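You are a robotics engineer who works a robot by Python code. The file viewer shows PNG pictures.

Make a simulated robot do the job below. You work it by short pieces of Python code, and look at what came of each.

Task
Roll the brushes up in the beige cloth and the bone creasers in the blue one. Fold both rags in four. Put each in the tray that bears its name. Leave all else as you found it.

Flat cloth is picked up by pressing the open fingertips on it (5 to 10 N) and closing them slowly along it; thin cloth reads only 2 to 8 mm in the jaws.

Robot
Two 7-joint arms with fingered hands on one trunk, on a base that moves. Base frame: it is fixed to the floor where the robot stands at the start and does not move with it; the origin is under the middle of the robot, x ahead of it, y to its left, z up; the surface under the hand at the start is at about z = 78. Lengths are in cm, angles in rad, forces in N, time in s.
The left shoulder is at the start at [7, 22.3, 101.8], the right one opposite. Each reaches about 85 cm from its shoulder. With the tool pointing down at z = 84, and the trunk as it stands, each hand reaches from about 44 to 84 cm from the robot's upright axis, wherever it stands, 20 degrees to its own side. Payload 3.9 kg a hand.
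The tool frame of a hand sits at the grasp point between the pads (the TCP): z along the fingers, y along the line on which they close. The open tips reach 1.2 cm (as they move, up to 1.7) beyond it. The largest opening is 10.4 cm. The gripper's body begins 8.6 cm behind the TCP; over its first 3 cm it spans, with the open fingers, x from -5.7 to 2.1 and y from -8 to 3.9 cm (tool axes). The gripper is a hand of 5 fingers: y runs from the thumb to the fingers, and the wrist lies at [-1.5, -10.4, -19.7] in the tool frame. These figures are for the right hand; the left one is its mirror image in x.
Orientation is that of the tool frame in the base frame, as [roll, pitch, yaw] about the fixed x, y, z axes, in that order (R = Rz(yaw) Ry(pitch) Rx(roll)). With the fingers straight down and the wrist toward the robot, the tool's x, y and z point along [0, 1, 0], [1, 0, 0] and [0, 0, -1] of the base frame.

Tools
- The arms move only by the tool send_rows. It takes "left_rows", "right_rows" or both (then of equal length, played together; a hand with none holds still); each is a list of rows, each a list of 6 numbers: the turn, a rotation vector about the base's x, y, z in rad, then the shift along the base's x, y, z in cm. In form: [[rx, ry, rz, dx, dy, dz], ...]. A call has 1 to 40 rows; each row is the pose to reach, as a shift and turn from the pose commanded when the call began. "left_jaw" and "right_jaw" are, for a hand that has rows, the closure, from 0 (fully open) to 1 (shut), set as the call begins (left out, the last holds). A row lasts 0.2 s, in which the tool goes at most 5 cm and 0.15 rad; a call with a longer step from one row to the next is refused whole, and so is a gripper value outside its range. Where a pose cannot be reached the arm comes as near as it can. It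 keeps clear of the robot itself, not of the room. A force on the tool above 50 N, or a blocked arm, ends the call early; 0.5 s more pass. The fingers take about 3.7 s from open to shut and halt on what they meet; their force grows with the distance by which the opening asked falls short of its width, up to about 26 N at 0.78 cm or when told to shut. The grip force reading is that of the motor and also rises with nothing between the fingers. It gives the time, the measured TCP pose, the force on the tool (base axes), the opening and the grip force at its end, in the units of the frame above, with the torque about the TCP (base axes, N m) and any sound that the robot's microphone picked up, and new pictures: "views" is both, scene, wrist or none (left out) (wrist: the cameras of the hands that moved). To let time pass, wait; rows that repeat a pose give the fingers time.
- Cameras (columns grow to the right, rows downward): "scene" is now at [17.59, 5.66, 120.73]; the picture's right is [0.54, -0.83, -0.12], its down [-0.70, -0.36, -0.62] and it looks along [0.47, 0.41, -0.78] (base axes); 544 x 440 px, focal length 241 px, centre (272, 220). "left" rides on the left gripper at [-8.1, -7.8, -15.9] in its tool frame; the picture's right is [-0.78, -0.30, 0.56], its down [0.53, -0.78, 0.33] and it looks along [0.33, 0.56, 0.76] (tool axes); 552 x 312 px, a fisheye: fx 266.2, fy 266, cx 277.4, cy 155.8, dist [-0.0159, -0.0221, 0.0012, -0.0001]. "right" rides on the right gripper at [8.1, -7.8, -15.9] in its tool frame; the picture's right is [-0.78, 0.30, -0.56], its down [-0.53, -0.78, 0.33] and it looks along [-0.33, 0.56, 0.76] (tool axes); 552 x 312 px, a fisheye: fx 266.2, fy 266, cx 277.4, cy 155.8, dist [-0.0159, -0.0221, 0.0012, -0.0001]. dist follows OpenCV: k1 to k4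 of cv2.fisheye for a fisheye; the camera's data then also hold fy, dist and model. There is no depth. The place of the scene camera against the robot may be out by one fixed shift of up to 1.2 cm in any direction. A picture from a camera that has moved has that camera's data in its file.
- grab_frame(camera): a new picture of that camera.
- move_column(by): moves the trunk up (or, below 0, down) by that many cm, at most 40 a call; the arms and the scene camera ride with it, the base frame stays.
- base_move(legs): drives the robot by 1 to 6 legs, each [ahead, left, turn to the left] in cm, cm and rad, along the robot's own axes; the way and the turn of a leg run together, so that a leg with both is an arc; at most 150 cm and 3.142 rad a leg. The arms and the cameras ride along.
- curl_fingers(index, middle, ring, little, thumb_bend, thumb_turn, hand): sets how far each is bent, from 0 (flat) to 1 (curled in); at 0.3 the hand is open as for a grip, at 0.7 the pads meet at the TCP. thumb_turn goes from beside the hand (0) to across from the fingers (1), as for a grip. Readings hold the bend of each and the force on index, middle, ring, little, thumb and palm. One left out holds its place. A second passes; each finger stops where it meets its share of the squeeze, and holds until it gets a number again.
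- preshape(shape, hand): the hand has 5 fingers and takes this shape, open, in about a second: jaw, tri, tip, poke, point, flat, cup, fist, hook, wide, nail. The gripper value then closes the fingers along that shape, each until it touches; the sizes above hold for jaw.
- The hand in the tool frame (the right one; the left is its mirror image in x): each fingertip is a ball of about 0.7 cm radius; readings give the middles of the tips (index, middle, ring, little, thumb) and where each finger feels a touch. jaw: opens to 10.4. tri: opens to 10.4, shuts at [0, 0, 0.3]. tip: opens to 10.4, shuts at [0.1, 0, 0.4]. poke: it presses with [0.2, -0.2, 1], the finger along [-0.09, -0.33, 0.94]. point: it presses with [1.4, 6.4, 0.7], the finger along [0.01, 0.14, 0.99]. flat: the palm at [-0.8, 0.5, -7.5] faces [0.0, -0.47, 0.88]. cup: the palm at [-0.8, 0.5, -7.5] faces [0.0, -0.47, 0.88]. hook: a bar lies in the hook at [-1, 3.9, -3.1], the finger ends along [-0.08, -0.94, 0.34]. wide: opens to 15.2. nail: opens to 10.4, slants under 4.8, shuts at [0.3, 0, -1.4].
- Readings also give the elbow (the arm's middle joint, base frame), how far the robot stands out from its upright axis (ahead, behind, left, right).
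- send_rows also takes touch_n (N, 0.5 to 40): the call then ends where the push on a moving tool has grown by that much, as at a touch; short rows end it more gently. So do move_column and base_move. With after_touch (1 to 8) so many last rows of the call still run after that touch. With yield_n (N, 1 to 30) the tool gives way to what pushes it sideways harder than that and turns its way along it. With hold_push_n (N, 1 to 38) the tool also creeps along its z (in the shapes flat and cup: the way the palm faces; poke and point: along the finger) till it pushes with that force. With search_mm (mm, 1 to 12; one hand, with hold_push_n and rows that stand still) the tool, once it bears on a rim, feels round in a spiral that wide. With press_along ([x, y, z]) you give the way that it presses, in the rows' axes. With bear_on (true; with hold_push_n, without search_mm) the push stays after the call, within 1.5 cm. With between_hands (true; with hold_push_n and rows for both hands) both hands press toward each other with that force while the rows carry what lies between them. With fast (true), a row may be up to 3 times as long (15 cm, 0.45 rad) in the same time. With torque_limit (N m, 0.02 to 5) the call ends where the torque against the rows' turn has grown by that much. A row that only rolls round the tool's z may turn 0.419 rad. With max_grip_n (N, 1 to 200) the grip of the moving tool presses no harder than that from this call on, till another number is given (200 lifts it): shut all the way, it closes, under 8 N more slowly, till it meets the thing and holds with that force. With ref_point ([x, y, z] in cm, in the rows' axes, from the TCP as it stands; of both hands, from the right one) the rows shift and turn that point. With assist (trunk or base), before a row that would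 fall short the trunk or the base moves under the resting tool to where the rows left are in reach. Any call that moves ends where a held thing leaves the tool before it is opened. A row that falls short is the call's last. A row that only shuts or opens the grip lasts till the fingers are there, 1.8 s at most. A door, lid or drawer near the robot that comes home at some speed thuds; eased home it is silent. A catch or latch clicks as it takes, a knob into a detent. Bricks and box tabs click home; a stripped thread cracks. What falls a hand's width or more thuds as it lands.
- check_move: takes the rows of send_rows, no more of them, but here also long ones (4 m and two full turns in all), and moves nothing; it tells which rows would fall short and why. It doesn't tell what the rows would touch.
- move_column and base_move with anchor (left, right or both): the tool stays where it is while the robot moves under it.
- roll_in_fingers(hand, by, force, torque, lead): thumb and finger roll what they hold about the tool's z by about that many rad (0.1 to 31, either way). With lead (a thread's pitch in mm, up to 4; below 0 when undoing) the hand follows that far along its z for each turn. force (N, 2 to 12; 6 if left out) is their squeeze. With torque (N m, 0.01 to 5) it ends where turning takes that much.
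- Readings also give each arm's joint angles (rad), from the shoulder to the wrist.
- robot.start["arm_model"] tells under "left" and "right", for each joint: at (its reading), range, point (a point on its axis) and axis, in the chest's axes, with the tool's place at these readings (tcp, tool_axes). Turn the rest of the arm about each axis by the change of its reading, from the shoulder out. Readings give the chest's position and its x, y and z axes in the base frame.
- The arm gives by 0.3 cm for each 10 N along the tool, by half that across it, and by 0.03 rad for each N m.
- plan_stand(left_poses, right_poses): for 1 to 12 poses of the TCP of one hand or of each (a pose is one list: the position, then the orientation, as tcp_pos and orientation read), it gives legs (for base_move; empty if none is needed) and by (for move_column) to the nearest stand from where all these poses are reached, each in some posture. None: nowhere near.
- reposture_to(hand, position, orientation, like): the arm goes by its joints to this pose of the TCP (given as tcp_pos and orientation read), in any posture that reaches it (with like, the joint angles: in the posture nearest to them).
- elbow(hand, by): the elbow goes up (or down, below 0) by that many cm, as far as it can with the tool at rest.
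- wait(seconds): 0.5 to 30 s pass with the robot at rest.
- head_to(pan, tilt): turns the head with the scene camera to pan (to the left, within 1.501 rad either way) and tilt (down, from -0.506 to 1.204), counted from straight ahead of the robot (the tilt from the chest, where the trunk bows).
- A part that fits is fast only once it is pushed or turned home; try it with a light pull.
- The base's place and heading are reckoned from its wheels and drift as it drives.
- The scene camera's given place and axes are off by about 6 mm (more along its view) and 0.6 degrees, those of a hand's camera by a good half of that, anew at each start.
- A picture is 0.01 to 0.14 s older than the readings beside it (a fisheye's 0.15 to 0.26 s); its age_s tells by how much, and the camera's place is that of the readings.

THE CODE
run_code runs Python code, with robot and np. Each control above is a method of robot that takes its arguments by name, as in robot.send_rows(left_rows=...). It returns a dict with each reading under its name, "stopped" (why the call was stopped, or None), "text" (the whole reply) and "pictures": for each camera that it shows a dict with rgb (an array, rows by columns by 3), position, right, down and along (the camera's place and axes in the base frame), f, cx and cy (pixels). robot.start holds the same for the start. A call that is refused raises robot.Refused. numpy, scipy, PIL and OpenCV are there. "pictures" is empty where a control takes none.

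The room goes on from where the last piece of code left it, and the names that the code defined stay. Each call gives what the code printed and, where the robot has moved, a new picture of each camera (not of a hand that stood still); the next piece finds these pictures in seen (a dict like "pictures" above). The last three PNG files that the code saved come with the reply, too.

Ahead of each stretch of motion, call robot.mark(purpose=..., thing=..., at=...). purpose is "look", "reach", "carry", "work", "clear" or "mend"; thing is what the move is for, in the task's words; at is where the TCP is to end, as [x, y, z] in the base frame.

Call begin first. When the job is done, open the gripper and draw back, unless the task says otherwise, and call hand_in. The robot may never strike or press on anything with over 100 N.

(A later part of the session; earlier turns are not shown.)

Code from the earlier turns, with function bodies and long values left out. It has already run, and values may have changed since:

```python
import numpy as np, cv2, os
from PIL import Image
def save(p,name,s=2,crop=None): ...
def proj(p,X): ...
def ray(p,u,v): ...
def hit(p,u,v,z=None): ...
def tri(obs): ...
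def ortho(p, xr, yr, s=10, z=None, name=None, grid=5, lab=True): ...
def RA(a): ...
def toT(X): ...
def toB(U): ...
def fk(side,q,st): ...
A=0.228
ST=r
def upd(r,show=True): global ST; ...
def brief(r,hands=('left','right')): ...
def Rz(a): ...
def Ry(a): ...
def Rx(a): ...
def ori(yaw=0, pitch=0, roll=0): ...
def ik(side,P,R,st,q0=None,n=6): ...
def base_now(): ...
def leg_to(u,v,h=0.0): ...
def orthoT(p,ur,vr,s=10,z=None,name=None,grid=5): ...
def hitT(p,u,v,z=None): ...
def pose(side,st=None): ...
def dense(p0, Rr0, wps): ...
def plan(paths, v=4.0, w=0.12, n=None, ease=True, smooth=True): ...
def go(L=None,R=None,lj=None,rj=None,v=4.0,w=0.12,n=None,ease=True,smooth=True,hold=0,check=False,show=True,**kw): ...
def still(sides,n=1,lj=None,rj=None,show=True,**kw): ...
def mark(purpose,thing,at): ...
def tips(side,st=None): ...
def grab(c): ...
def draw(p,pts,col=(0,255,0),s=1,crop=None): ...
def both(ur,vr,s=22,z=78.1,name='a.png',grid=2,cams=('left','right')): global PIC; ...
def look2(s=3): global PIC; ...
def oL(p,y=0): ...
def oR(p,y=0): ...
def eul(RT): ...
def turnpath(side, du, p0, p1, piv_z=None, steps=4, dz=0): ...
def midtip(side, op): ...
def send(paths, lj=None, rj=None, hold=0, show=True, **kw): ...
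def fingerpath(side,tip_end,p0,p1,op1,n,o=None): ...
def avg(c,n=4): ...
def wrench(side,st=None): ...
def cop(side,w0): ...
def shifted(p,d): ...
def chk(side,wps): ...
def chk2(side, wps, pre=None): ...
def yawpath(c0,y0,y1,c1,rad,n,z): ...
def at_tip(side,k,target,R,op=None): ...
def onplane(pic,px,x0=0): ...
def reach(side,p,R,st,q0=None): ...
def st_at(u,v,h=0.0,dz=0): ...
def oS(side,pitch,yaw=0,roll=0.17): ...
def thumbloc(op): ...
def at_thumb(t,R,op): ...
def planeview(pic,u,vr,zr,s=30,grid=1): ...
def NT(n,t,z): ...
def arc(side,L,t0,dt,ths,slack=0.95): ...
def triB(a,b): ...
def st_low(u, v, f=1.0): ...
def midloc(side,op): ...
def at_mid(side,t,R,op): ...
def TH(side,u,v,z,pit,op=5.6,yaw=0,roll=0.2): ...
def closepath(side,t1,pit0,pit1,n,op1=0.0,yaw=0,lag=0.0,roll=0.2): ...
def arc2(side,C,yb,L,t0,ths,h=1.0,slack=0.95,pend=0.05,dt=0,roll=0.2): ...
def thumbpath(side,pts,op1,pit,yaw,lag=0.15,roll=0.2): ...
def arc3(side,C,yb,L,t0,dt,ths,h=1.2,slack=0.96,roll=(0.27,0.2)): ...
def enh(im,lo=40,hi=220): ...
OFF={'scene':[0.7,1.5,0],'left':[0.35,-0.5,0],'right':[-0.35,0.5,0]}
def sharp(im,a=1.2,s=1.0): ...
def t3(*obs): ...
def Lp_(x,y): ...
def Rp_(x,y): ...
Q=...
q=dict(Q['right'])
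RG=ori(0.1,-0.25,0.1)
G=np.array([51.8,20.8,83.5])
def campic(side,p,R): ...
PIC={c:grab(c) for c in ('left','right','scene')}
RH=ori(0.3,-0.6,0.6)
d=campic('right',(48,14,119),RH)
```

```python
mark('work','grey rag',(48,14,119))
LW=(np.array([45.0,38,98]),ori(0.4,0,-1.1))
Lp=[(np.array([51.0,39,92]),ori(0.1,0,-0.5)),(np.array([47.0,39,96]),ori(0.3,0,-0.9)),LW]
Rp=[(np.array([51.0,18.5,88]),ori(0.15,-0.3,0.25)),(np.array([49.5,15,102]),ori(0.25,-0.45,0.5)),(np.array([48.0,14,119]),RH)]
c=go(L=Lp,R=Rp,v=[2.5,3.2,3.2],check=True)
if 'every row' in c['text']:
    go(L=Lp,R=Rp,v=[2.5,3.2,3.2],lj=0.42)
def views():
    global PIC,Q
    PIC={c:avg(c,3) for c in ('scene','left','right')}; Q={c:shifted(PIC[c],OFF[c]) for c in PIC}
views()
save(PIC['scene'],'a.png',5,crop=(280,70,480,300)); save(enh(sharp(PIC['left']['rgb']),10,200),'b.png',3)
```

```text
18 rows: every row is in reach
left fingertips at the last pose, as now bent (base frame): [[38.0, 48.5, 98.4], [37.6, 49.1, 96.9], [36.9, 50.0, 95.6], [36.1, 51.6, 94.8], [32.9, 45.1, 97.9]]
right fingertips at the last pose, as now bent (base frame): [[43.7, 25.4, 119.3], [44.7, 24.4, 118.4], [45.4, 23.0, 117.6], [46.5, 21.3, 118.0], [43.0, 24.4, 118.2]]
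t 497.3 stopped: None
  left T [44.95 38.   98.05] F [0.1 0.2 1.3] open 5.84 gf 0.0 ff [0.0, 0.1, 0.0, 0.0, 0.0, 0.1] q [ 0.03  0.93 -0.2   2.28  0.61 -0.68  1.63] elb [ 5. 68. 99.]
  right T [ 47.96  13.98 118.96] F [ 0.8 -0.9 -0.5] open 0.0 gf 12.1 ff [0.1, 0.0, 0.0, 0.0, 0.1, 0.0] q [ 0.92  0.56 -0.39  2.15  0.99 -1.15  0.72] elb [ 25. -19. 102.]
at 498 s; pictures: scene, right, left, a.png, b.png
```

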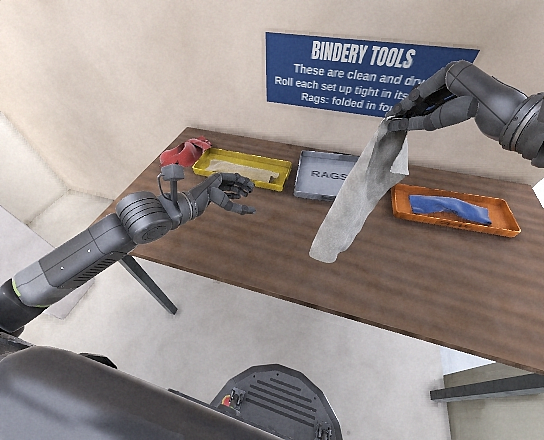

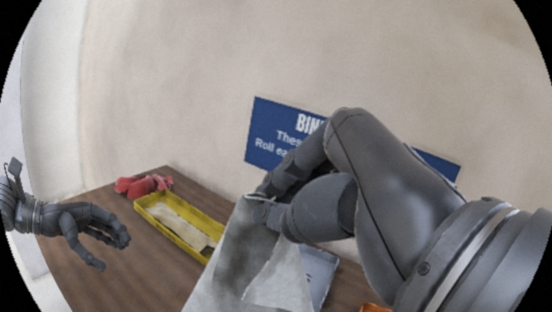

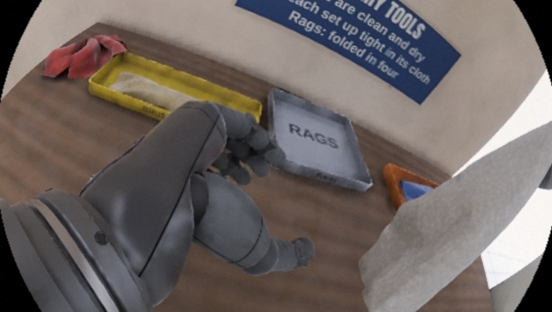

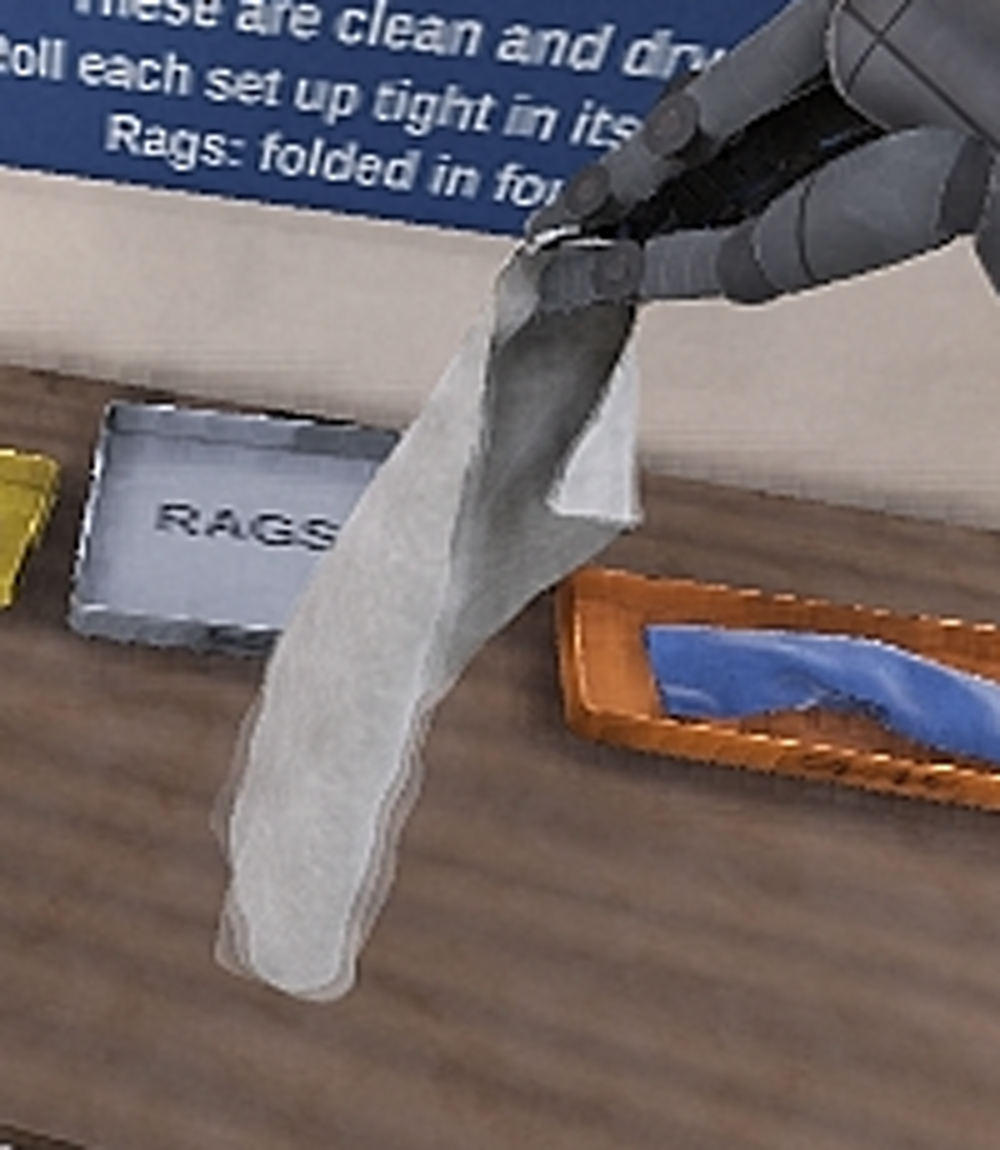

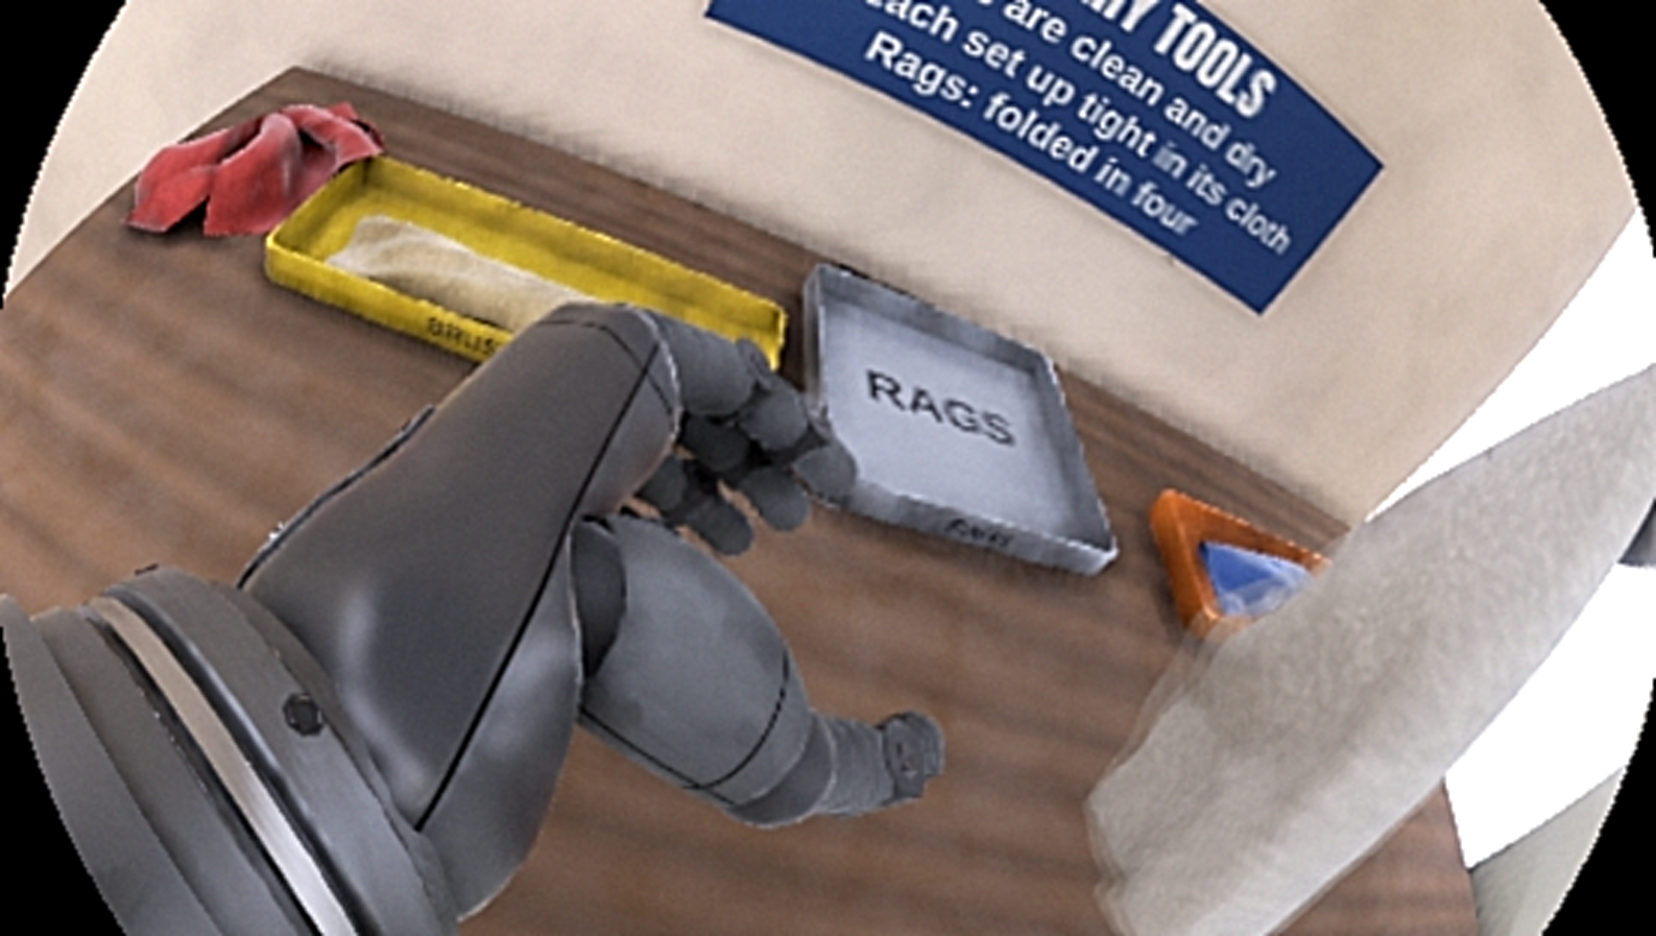

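```python
import time
time.sleep(2.5)
views()
Image.fromarray(np.hstack([planeview(Q[c],47,(0,28),(78,124),s=20) for c in ('scene','left','right')])).save('c.png')
save(enh(sharp(PIC['scene']['rgb']),30,230),'a.png',7,crop=(295,105,425,275)); save(enh(sharp(PIC['right']['rgb']),10,220),'b.png',7,crop=(170,180,340,312))
```

```text
at 501 s; pictures: c.png, a.png, b.png
```

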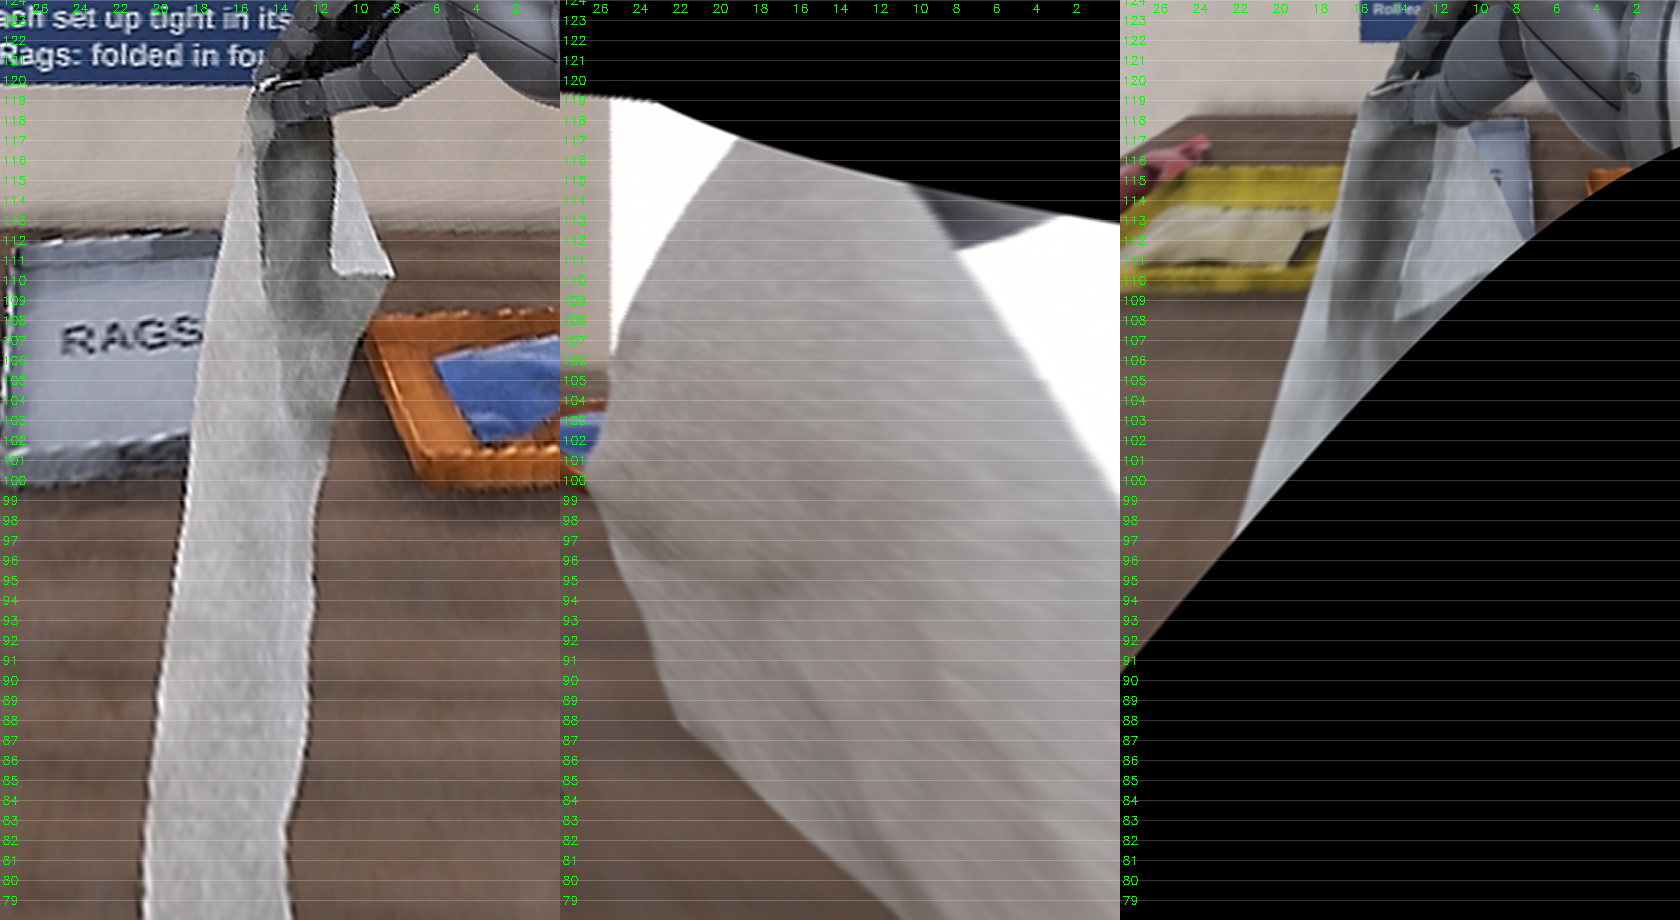

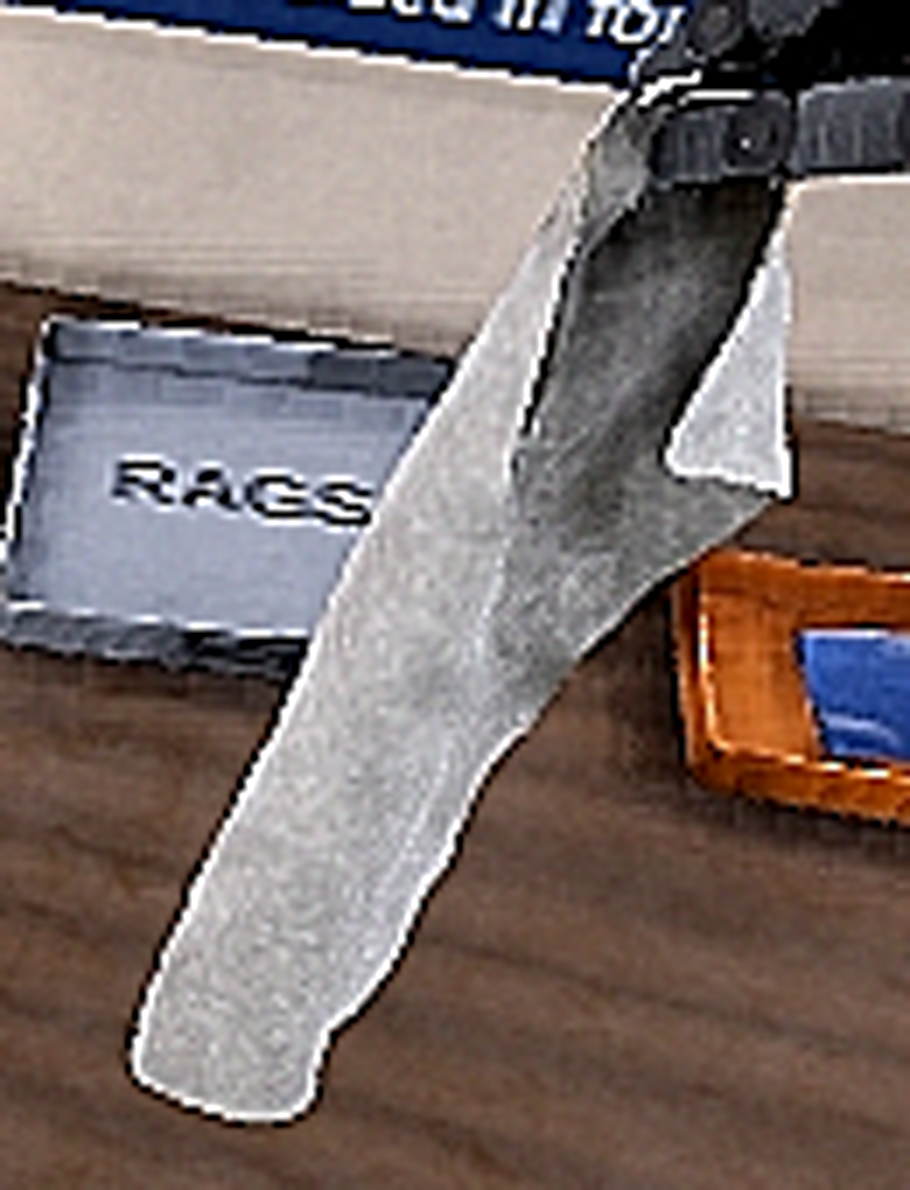

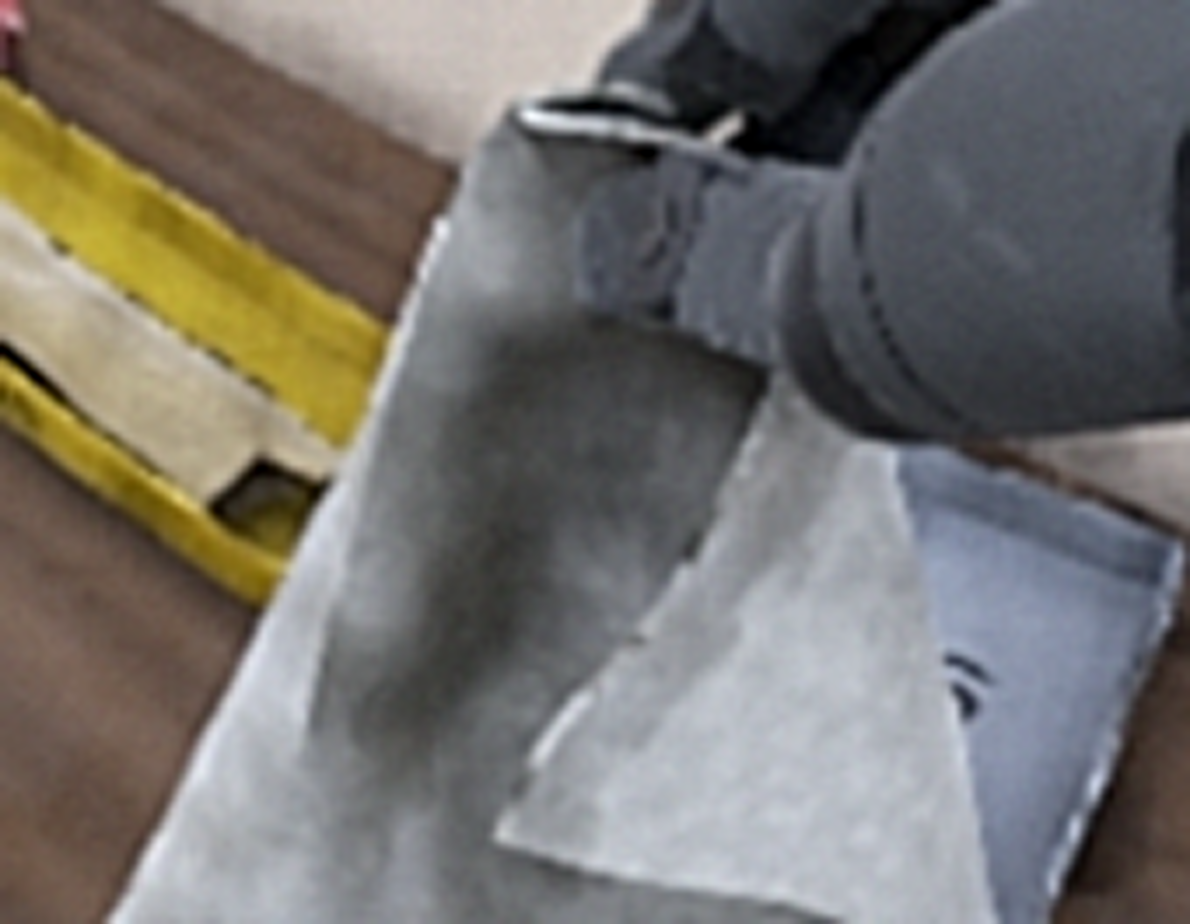

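```python
def Sp(x,y): return ('scene',295+x/7,105+y/7)
def Rq(x,y): return ('right',170+x/7,180+y/7)
print('pinch loop',t3(Sp(635,100),Rq(517,115)))
print('corner',t3(Sp(668,462),Rq(497,835)))
print([toT(Q[c]['position']).round(1) for c in Q])
def onplane(c,x,y,ax,val):
    o=toT(Q[c]['position']); d=toT(ray(Q[c],x,y)); t=(val-o[ax])/d[ax]; return (o+t*d).round(1)
for u in (38,41,44,47): print(u,onplane(*Sp(790,492),0,u),onplane(*Sp(135,1070),0,u),onplane(*Sp(300,1115),0,u),onplane(*Sp(668,462),0,u))
save(enh(sharp(PIC['left']['rgb']),30,220),'a.png',5,crop=(330,100,552,312))
Image.fromarray(np.hstack([planeview(Q[c],u,(4,28),(78,124),s=20) for c,u in (('scene',42),('right',42))])).save('c.png')
```

```text
pinch loop (array([ 46.4,  15.1, 119.7]), array([0.02, 0.02]))
corner (array([ 43.4,  12.2, 113.2]), array([0.17, 0.17]))
[array([  8.8,  21.1, 138. ]), array([ 33.3,  44.9, 112.5]), array([ 33.1,   6.7, 129.1])]
38 [ 38.   11.3 116.8] [38.  20.6 90.9] [38.  15.3 90.7] [ 38.   13.5 117. ]
41 [ 41.   10.2 114.6] [41.  20.5 86.1] [41.  14.7 85.9] [ 41.   12.8 114.8]
44 [ 44.    9.2 112.4] [44.  20.4 81.2] [44.  14.1 81. ] [ 44.   12.  112.7]
47 [ 47.    8.2 110.2] [47.  20.4 76.4] [47.  13.5 76.1] [ 47.   11.2 110.5]
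at 501 s; pictures: a.png, c.png
```

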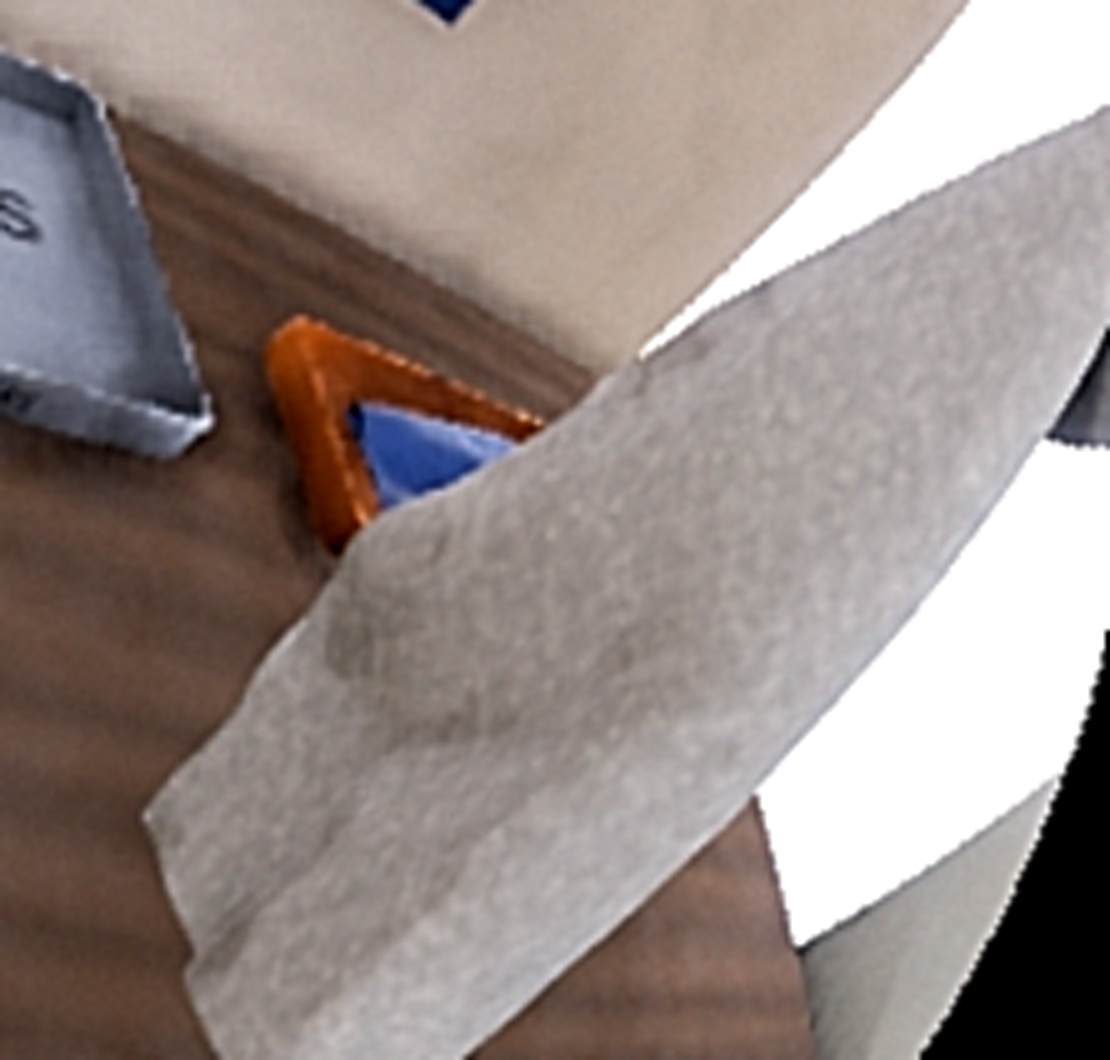

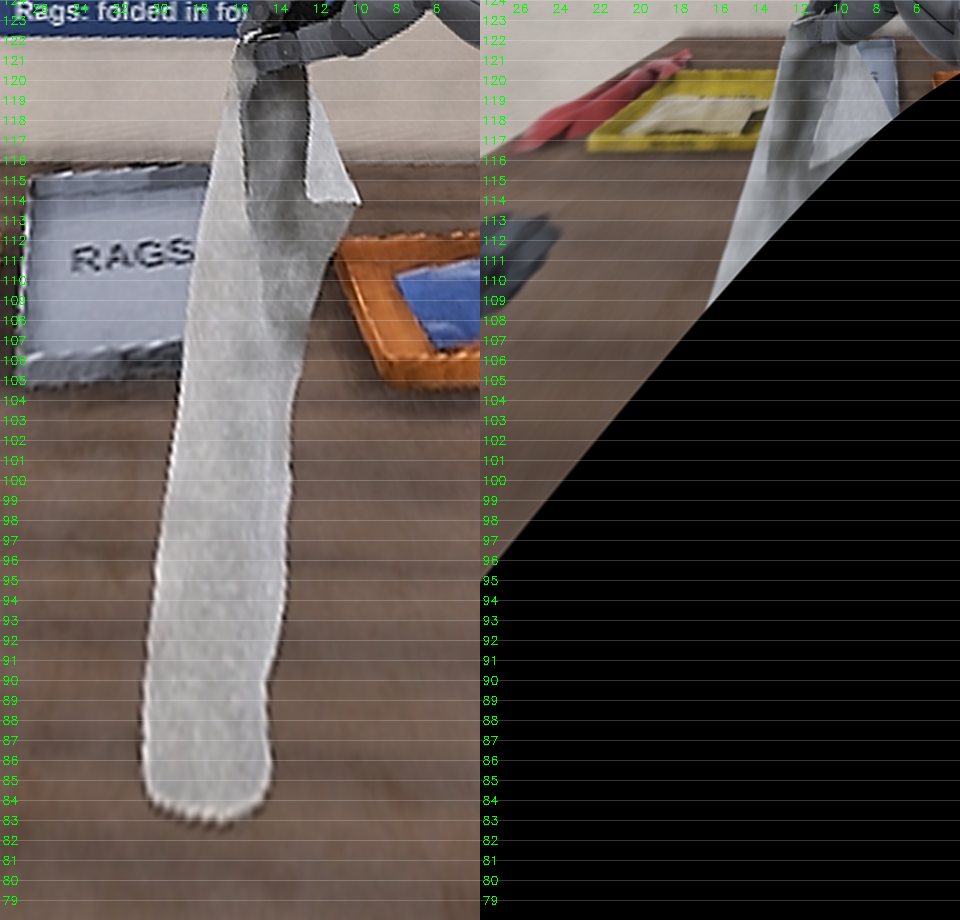

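```python
Pp=np.array([44.6,10.75,113.8])
for yaw,roll in [(0.9,-1.65),(0.8,-1.55),(0.7,-1.5),(1.0,-1.5)]:
    R=ori(yaw,0,roll); print(yaw,roll,R[:,2].round(2),reach('left',Pp,R,ST))
RL=ori(0.85,0,-1.6)
c=go(L=[(np.array([39.0,26,107]),ori(0.7,0,-1.4)),(Pp-6.0*RL[:,2],RL),(Pp-0.35*RL[:,2],RL)],check=True)
```

```text
0.9 -1.65 [ 0.78 -0.62  0.08] (np.float64(0.0), array([ 0.51, -0.11, -1.05,  2.09,  2.19,  1.4 , -0.74]), np.float64(0.29), array([18., 37., 91.]))
0.8 -1.55 [ 0.72 -0.7  -0.02] (np.float64(0.0), array([ 0.52, -0.1 , -0.98,  2.16, -0.76, -1.39,  2.23]), np.float64(0.3), array([18., 37., 91.]))
0.7 -1.5 [ 0.64 -0.76 -0.07] (np.float64(0.0), array([ 0.55, -0.05, -0.93,  2.21, -0.59, -1.38,  2.15]), np.float64(0.3), array([20., 39., 91.]))
1.0 -1.5 [ 0.84 -0.54 -0.07] (np.float64(0.0), array([ 0.54, -0.22, -1.03,  2.06, -0.97, -1.58,  2.23]), np.float64(0.18), array([19., 33., 92.]))
11 rows: left hand would fall short: row 3, 4, 5, 6, 7, 8, 9, 10 (row 3: joint 4 at its end (1 is at the shoulder); short by 1.6 cm and 0.035 rad; another posture of the arm reaches the last pose; with assist the robot looks for a place from which the rows are in reach)
left fingertips at the last pose, as now bent (base frame): [[42.9, 23.8, 114.4], [42.9, 23.8, 112.7], [42.6, 23.9, 111.0], [41.6, 24.7, 109.4], [39.2, 17.2, 113.8]]
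at 501 s; pictures: scene
```

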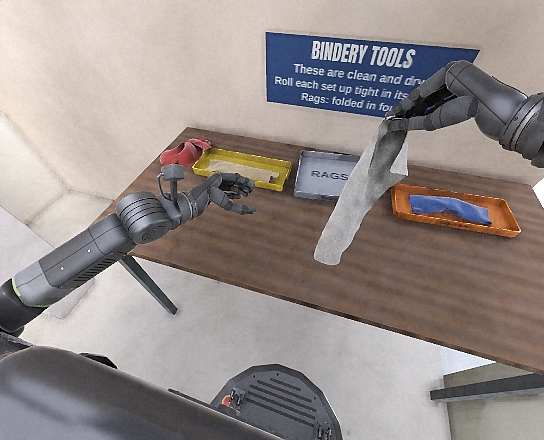

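```python
d=np.array([9,3,-1.5]); Pp=np.array([44.6,10.75,113.8])+d; RL=ori(0.85,0,-1.6)
pr,Rr_=pose('right')
Lp=[(np.array([45.0,29,105]),ori(0.6,0,-1.35)),(Pp-9.5*RL[:,2]+[0,0,-1],RL),(Pp-6.0*RL[:,2],RL)]
Rp=[(pr+0.7*d,Rr_),(pr+0.97*d,Rr_),(pr+d,Rr_)]
c=go(L=Lp+[(Pp,RL)],R=Rp+[Rp[-1]],v=2.2,check=True)
if 'every row' in c['text']:
    mark('reach','grey rag',Pp)
    go(L=Lp,R=Rp,v=[2.2,2.2,1.2],lj=0.6,max_grip_n=12)
    time.sleep(1.0); views()
    save(enh(sharp(PIC['scene']['rgb']),20,230),'a.png',6,crop=(270,90,440,260)); save(enh(sharp(PIC['left']['rgb']),10,220),'b.png',4,crop=(180,50,480,312)); save(enh(sharp(PIC['right']['rgb']),10,220),'c.png',7,crop=(150,180,340,312))
```

```text
18 rows: every row is in reach
left fingertips at the last pose, as now bent (base frame): [[51.2, 28.6, 112.9], [51.3, 28.6, 111.2], [51.0, 28.7, 109.5], [50.0, 29.5, 108.0], [47.6, 22.0, 112.3]]
right fingertips at the last pose, as now bent (base frame): [[51.8, 30.3, 117.8], [52.8, 29.3, 116.9], [53.5, 27.9, 116.1], [54.6, 26.3, 116.5], [51.1, 29.3, 116.7]]
t 505.8 stopped: None
  left T [ 49.22  17.68 112.15] F [-0.3  0.2  1.4] open 4.16 gf 0.2 ff [0.0, 0.0, 0.1, 0.0, 0.0, 0.0] q [ 0.48  0.07 -0.82  2.18 -0.68 -1.24  2.31] elb [18. 43. 90.]
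  right T [ 57.01  16.91 117.5 ] F [ 0.9 -0.6 -0.4] open 0.0 gf 12.1 ff [0.0, 0.0, 0.0, 0.0, 0.0, 0.0] q [ 1.01  0.42 -0.5   1.8   0.96 -1.01  0.55] elb [ 28. -15. 103.]
at 506 s; pictures: scene, right, left, a.png, b.png, c.png
```

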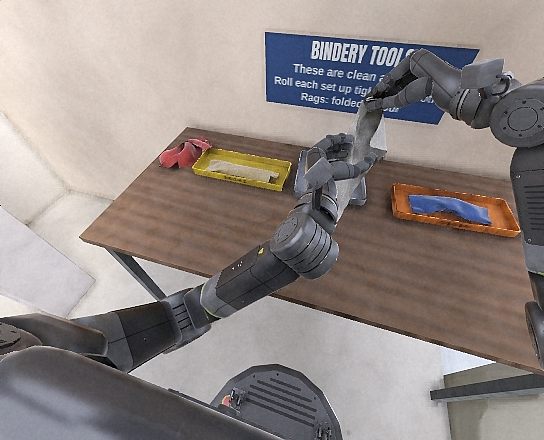

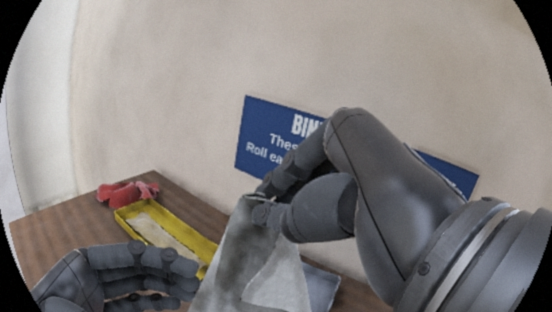

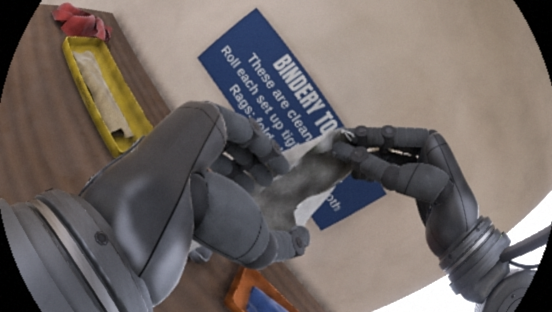

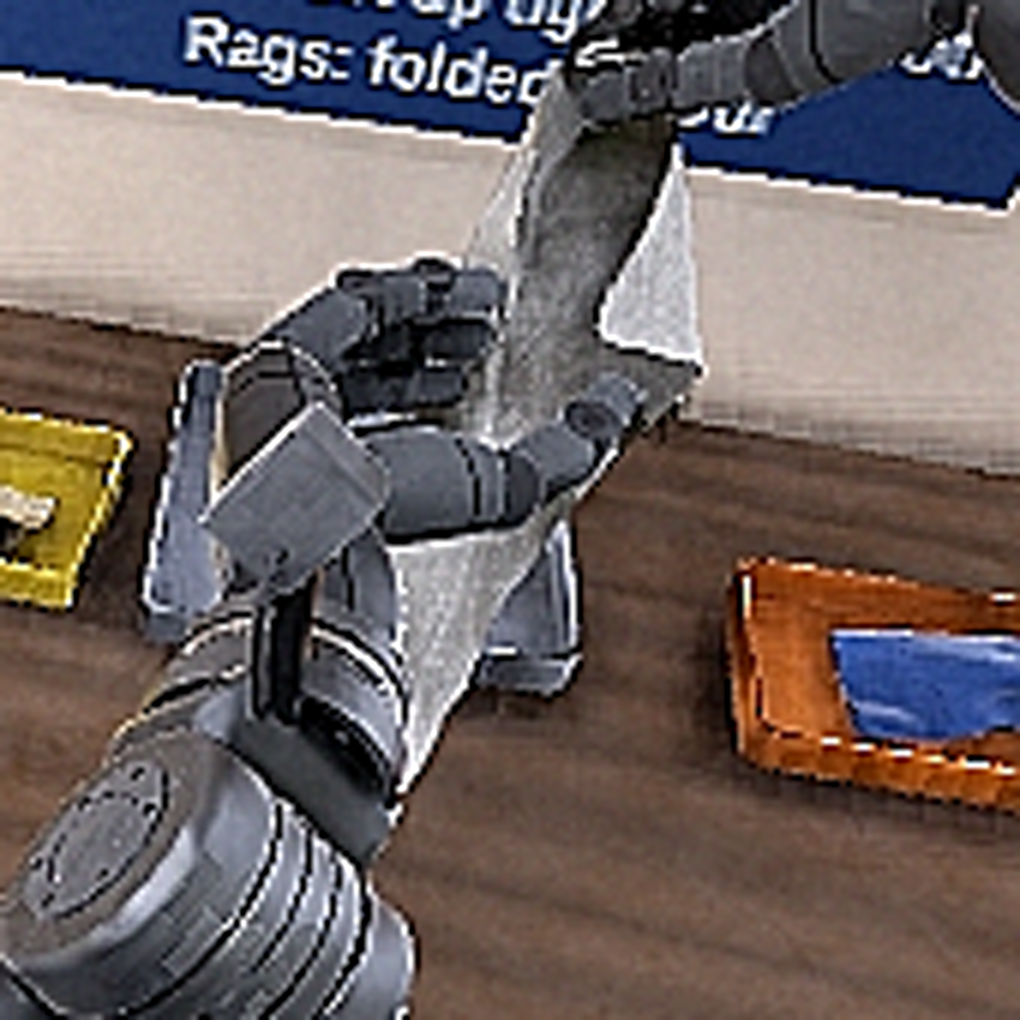

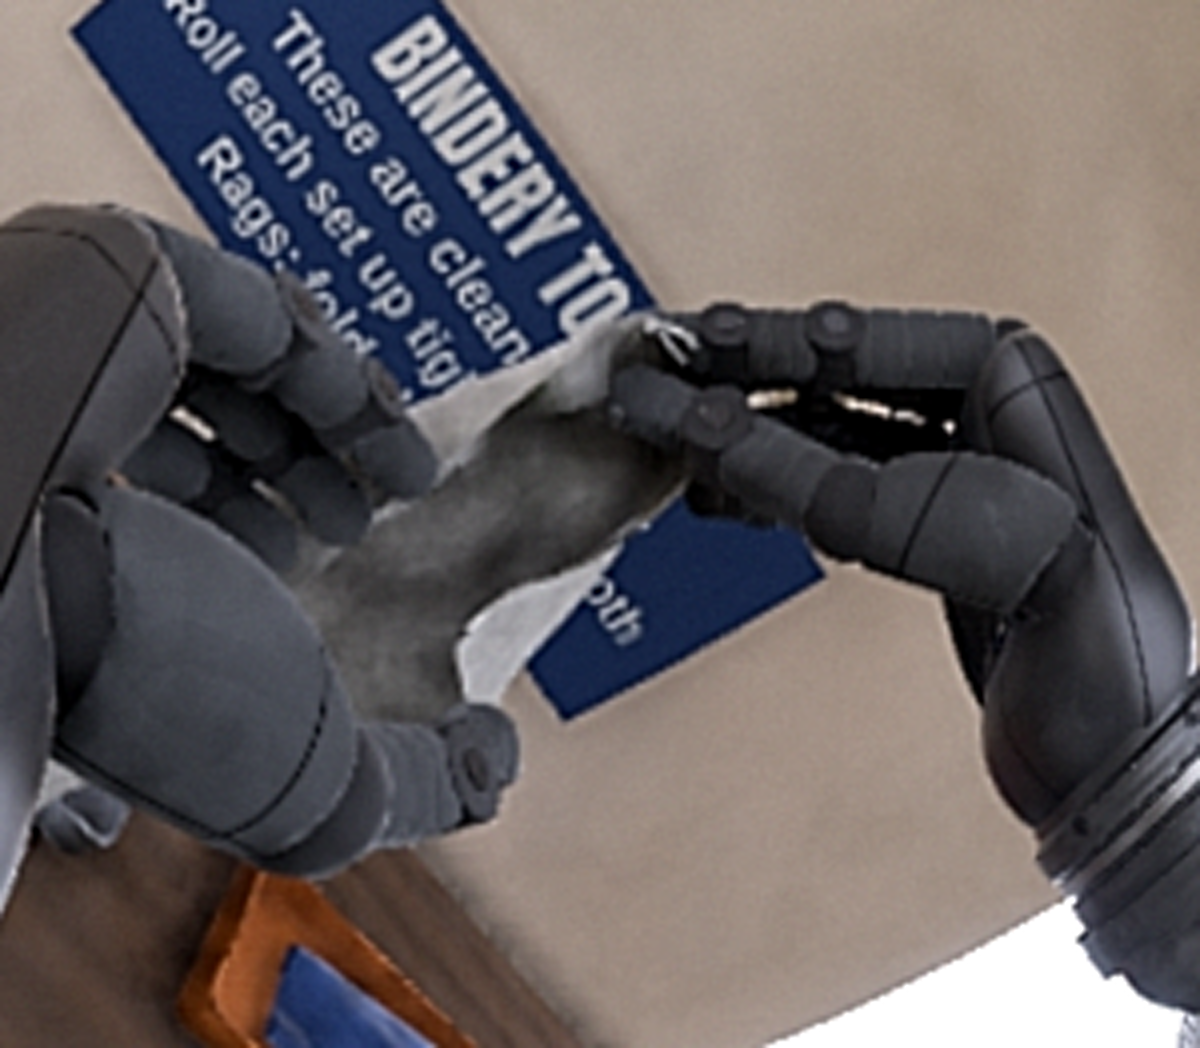

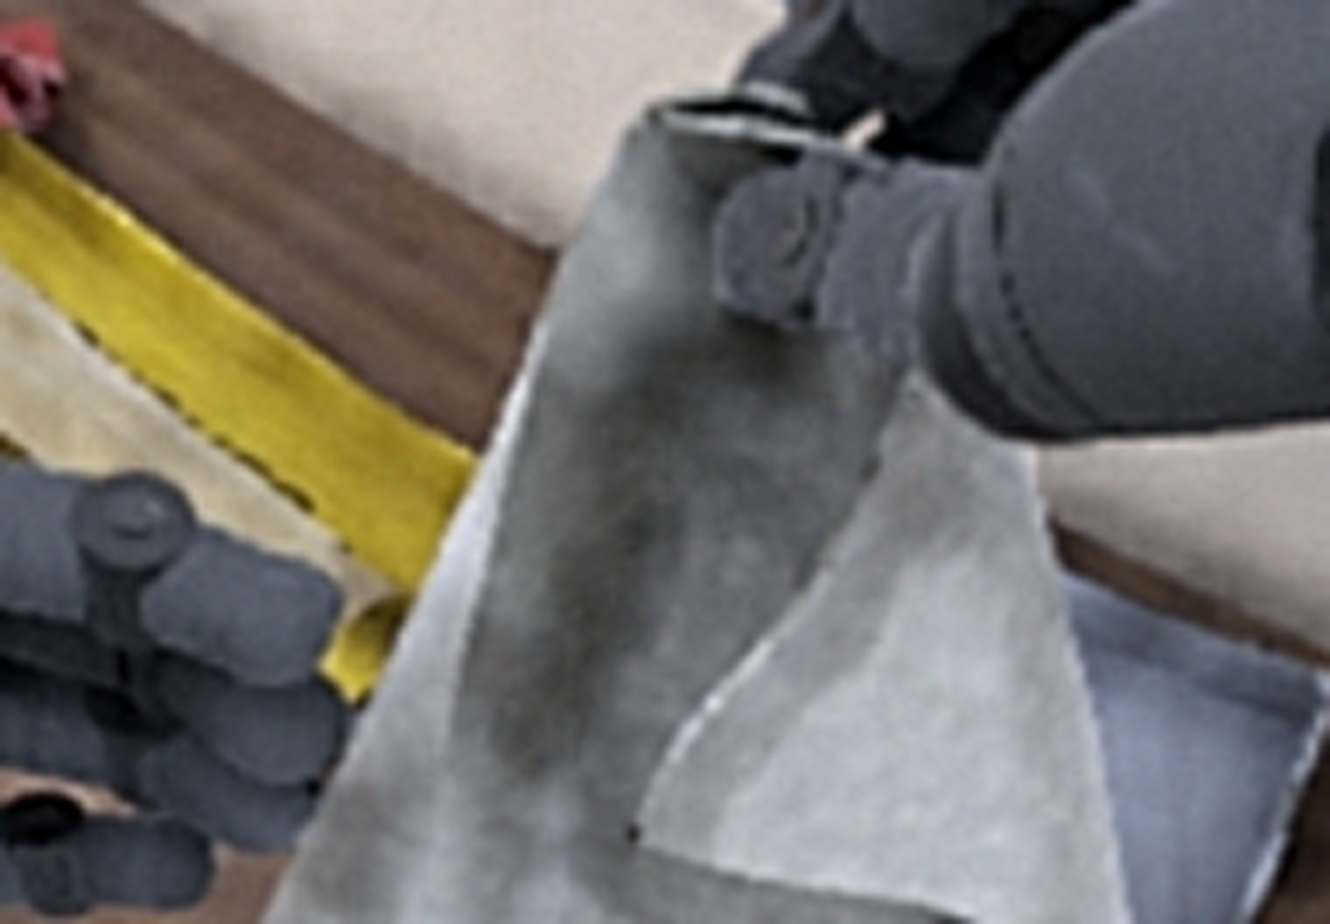

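```python
def tool(side,X): p,R=pose(side); return ((np.array(X)-p)@R).round(2)
def t3r(*obs,P=None):
    X,e=tri([((P or PIC)[c],x,y) for c,x,y in obs]); return toT(X).round(2),np.round(e,2)
S_=('scene',270+597/6,90+335/6); L_=('left',180+457/4,50+645/4); R_=('right',150+636/7,180+838/7)
for o in [(S_,L_),(L_,R_),(S_,R_),(S_,L_,R_)]:
    print([x[0] for x in o],'raw',t3r(*o),'shifted',t3(*o),tool('left',t3r(*o)[0]))
print('fold vertex',t3(('scene',270+700/6,90+365/6),('left',180+490/4,50+715/4)))
print('r thumb in left', (proj(PIC['left'],toB(tips('right')[4]))-[180,50])*4, 'l thumb', (proj(PIC['left'],toB(tips('left')[4]))-[180,50])*4,(proj(PIC['left'],toB(tips('left')[0]))-[180,50])*4)
print('l idx in right', (proj(PIC['right'],toB(tips('left')[0]))-[150,180])*7,'r thumb',(proj(PIC['right'],toB(tips('right')[4]))-[150,180])*7)
for P in (PIC,Q): print('scene', (proj(P['scene'],toB(tips('left')[[0,4]]))-[270,90])*6,(proj(P['scene'],toB(tips('right')[4]))-[270,90])*6)
```

```text
['scene', 'left'] raw (array([ 49.88,  16.73, 112.93]), array([0.5, 0.5])) shifted (array([ 54.8,  14.9, 110.1]), array([0.19, 0.19])) [-0.75 -0.28  1.14]
['left', 'right'] raw (array([ 52.16,  15.72, 111.68]), array([0.16, 0.16])) shifted (array([ 53.1,  15.6, 111. ]), array([0.02, 0.02])) [0.55 0.47 3.49]
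['scene', 'right'] raw (array([ 52.87,  16.36, 111.27]), array([0.38, 0.38])) shifted (array([ 52.6,  15.3, 111.5]), array([0.21, 0.21])) [0.96 1.43 3.59]
['scene', 'left', 'right'] raw (array([ 52.32,  16.06, 111.67]), array([0.68, 0.52, 0.19])) shifted (array([ 53. ,  15.4, 111.1]), array([0.38, 0.24, 0.15])) [0.56 0.83 3.39]
fold vertex (array([ 58.4,  11. , 107.8]), array([0.6, 0.6]))
r thumb in left [627.89423525 413.43487038] l thumb [455.11703332 755.24103969] [384.43935031 480.87254294]
l idx in right [315.16094571 638.59327162] r thumb [835.52438396 254.24169651]
scene [[509.04626324 315.21680632]
 [643.70208846 424.5038171 ]] [641.30832917 119.60621704]
scene [[461.54837293 295.37802627]
 [590.88272141 401.54880141]] [591.10518637 102.65710819]
at 506 s; pictures: none, as the robot has not moved
```

```python
Pp=np.array([53.85,14.2,111.7])-0.3*RL[:,2]
go(L=[(Pp,RL)],v=1.4)
p=grab('left'); save(enh(sharp(p['rgb']),10,220),'a.png',4,crop=(200,100,400,300))
p=grab('right'); save(enh(sharp(p['rgb']),10,220),'b.png',6,crop=(150,180,340,312))
```

```text
t 507.4 stopped: None
  left T [ 53.59  14.41 111.66] F [-0.4  0.3  1.1] open 4.16 gf 0.0 ff [0.0, 0.1, 0.0, 0.0, 0.0, 0.1] q [ 0.6   0.03 -0.86  1.97 -0.69 -1.19  2.42] elb [21. 42. 92.]
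at 508 s; pictures: scene, left, a.png, b.png
```

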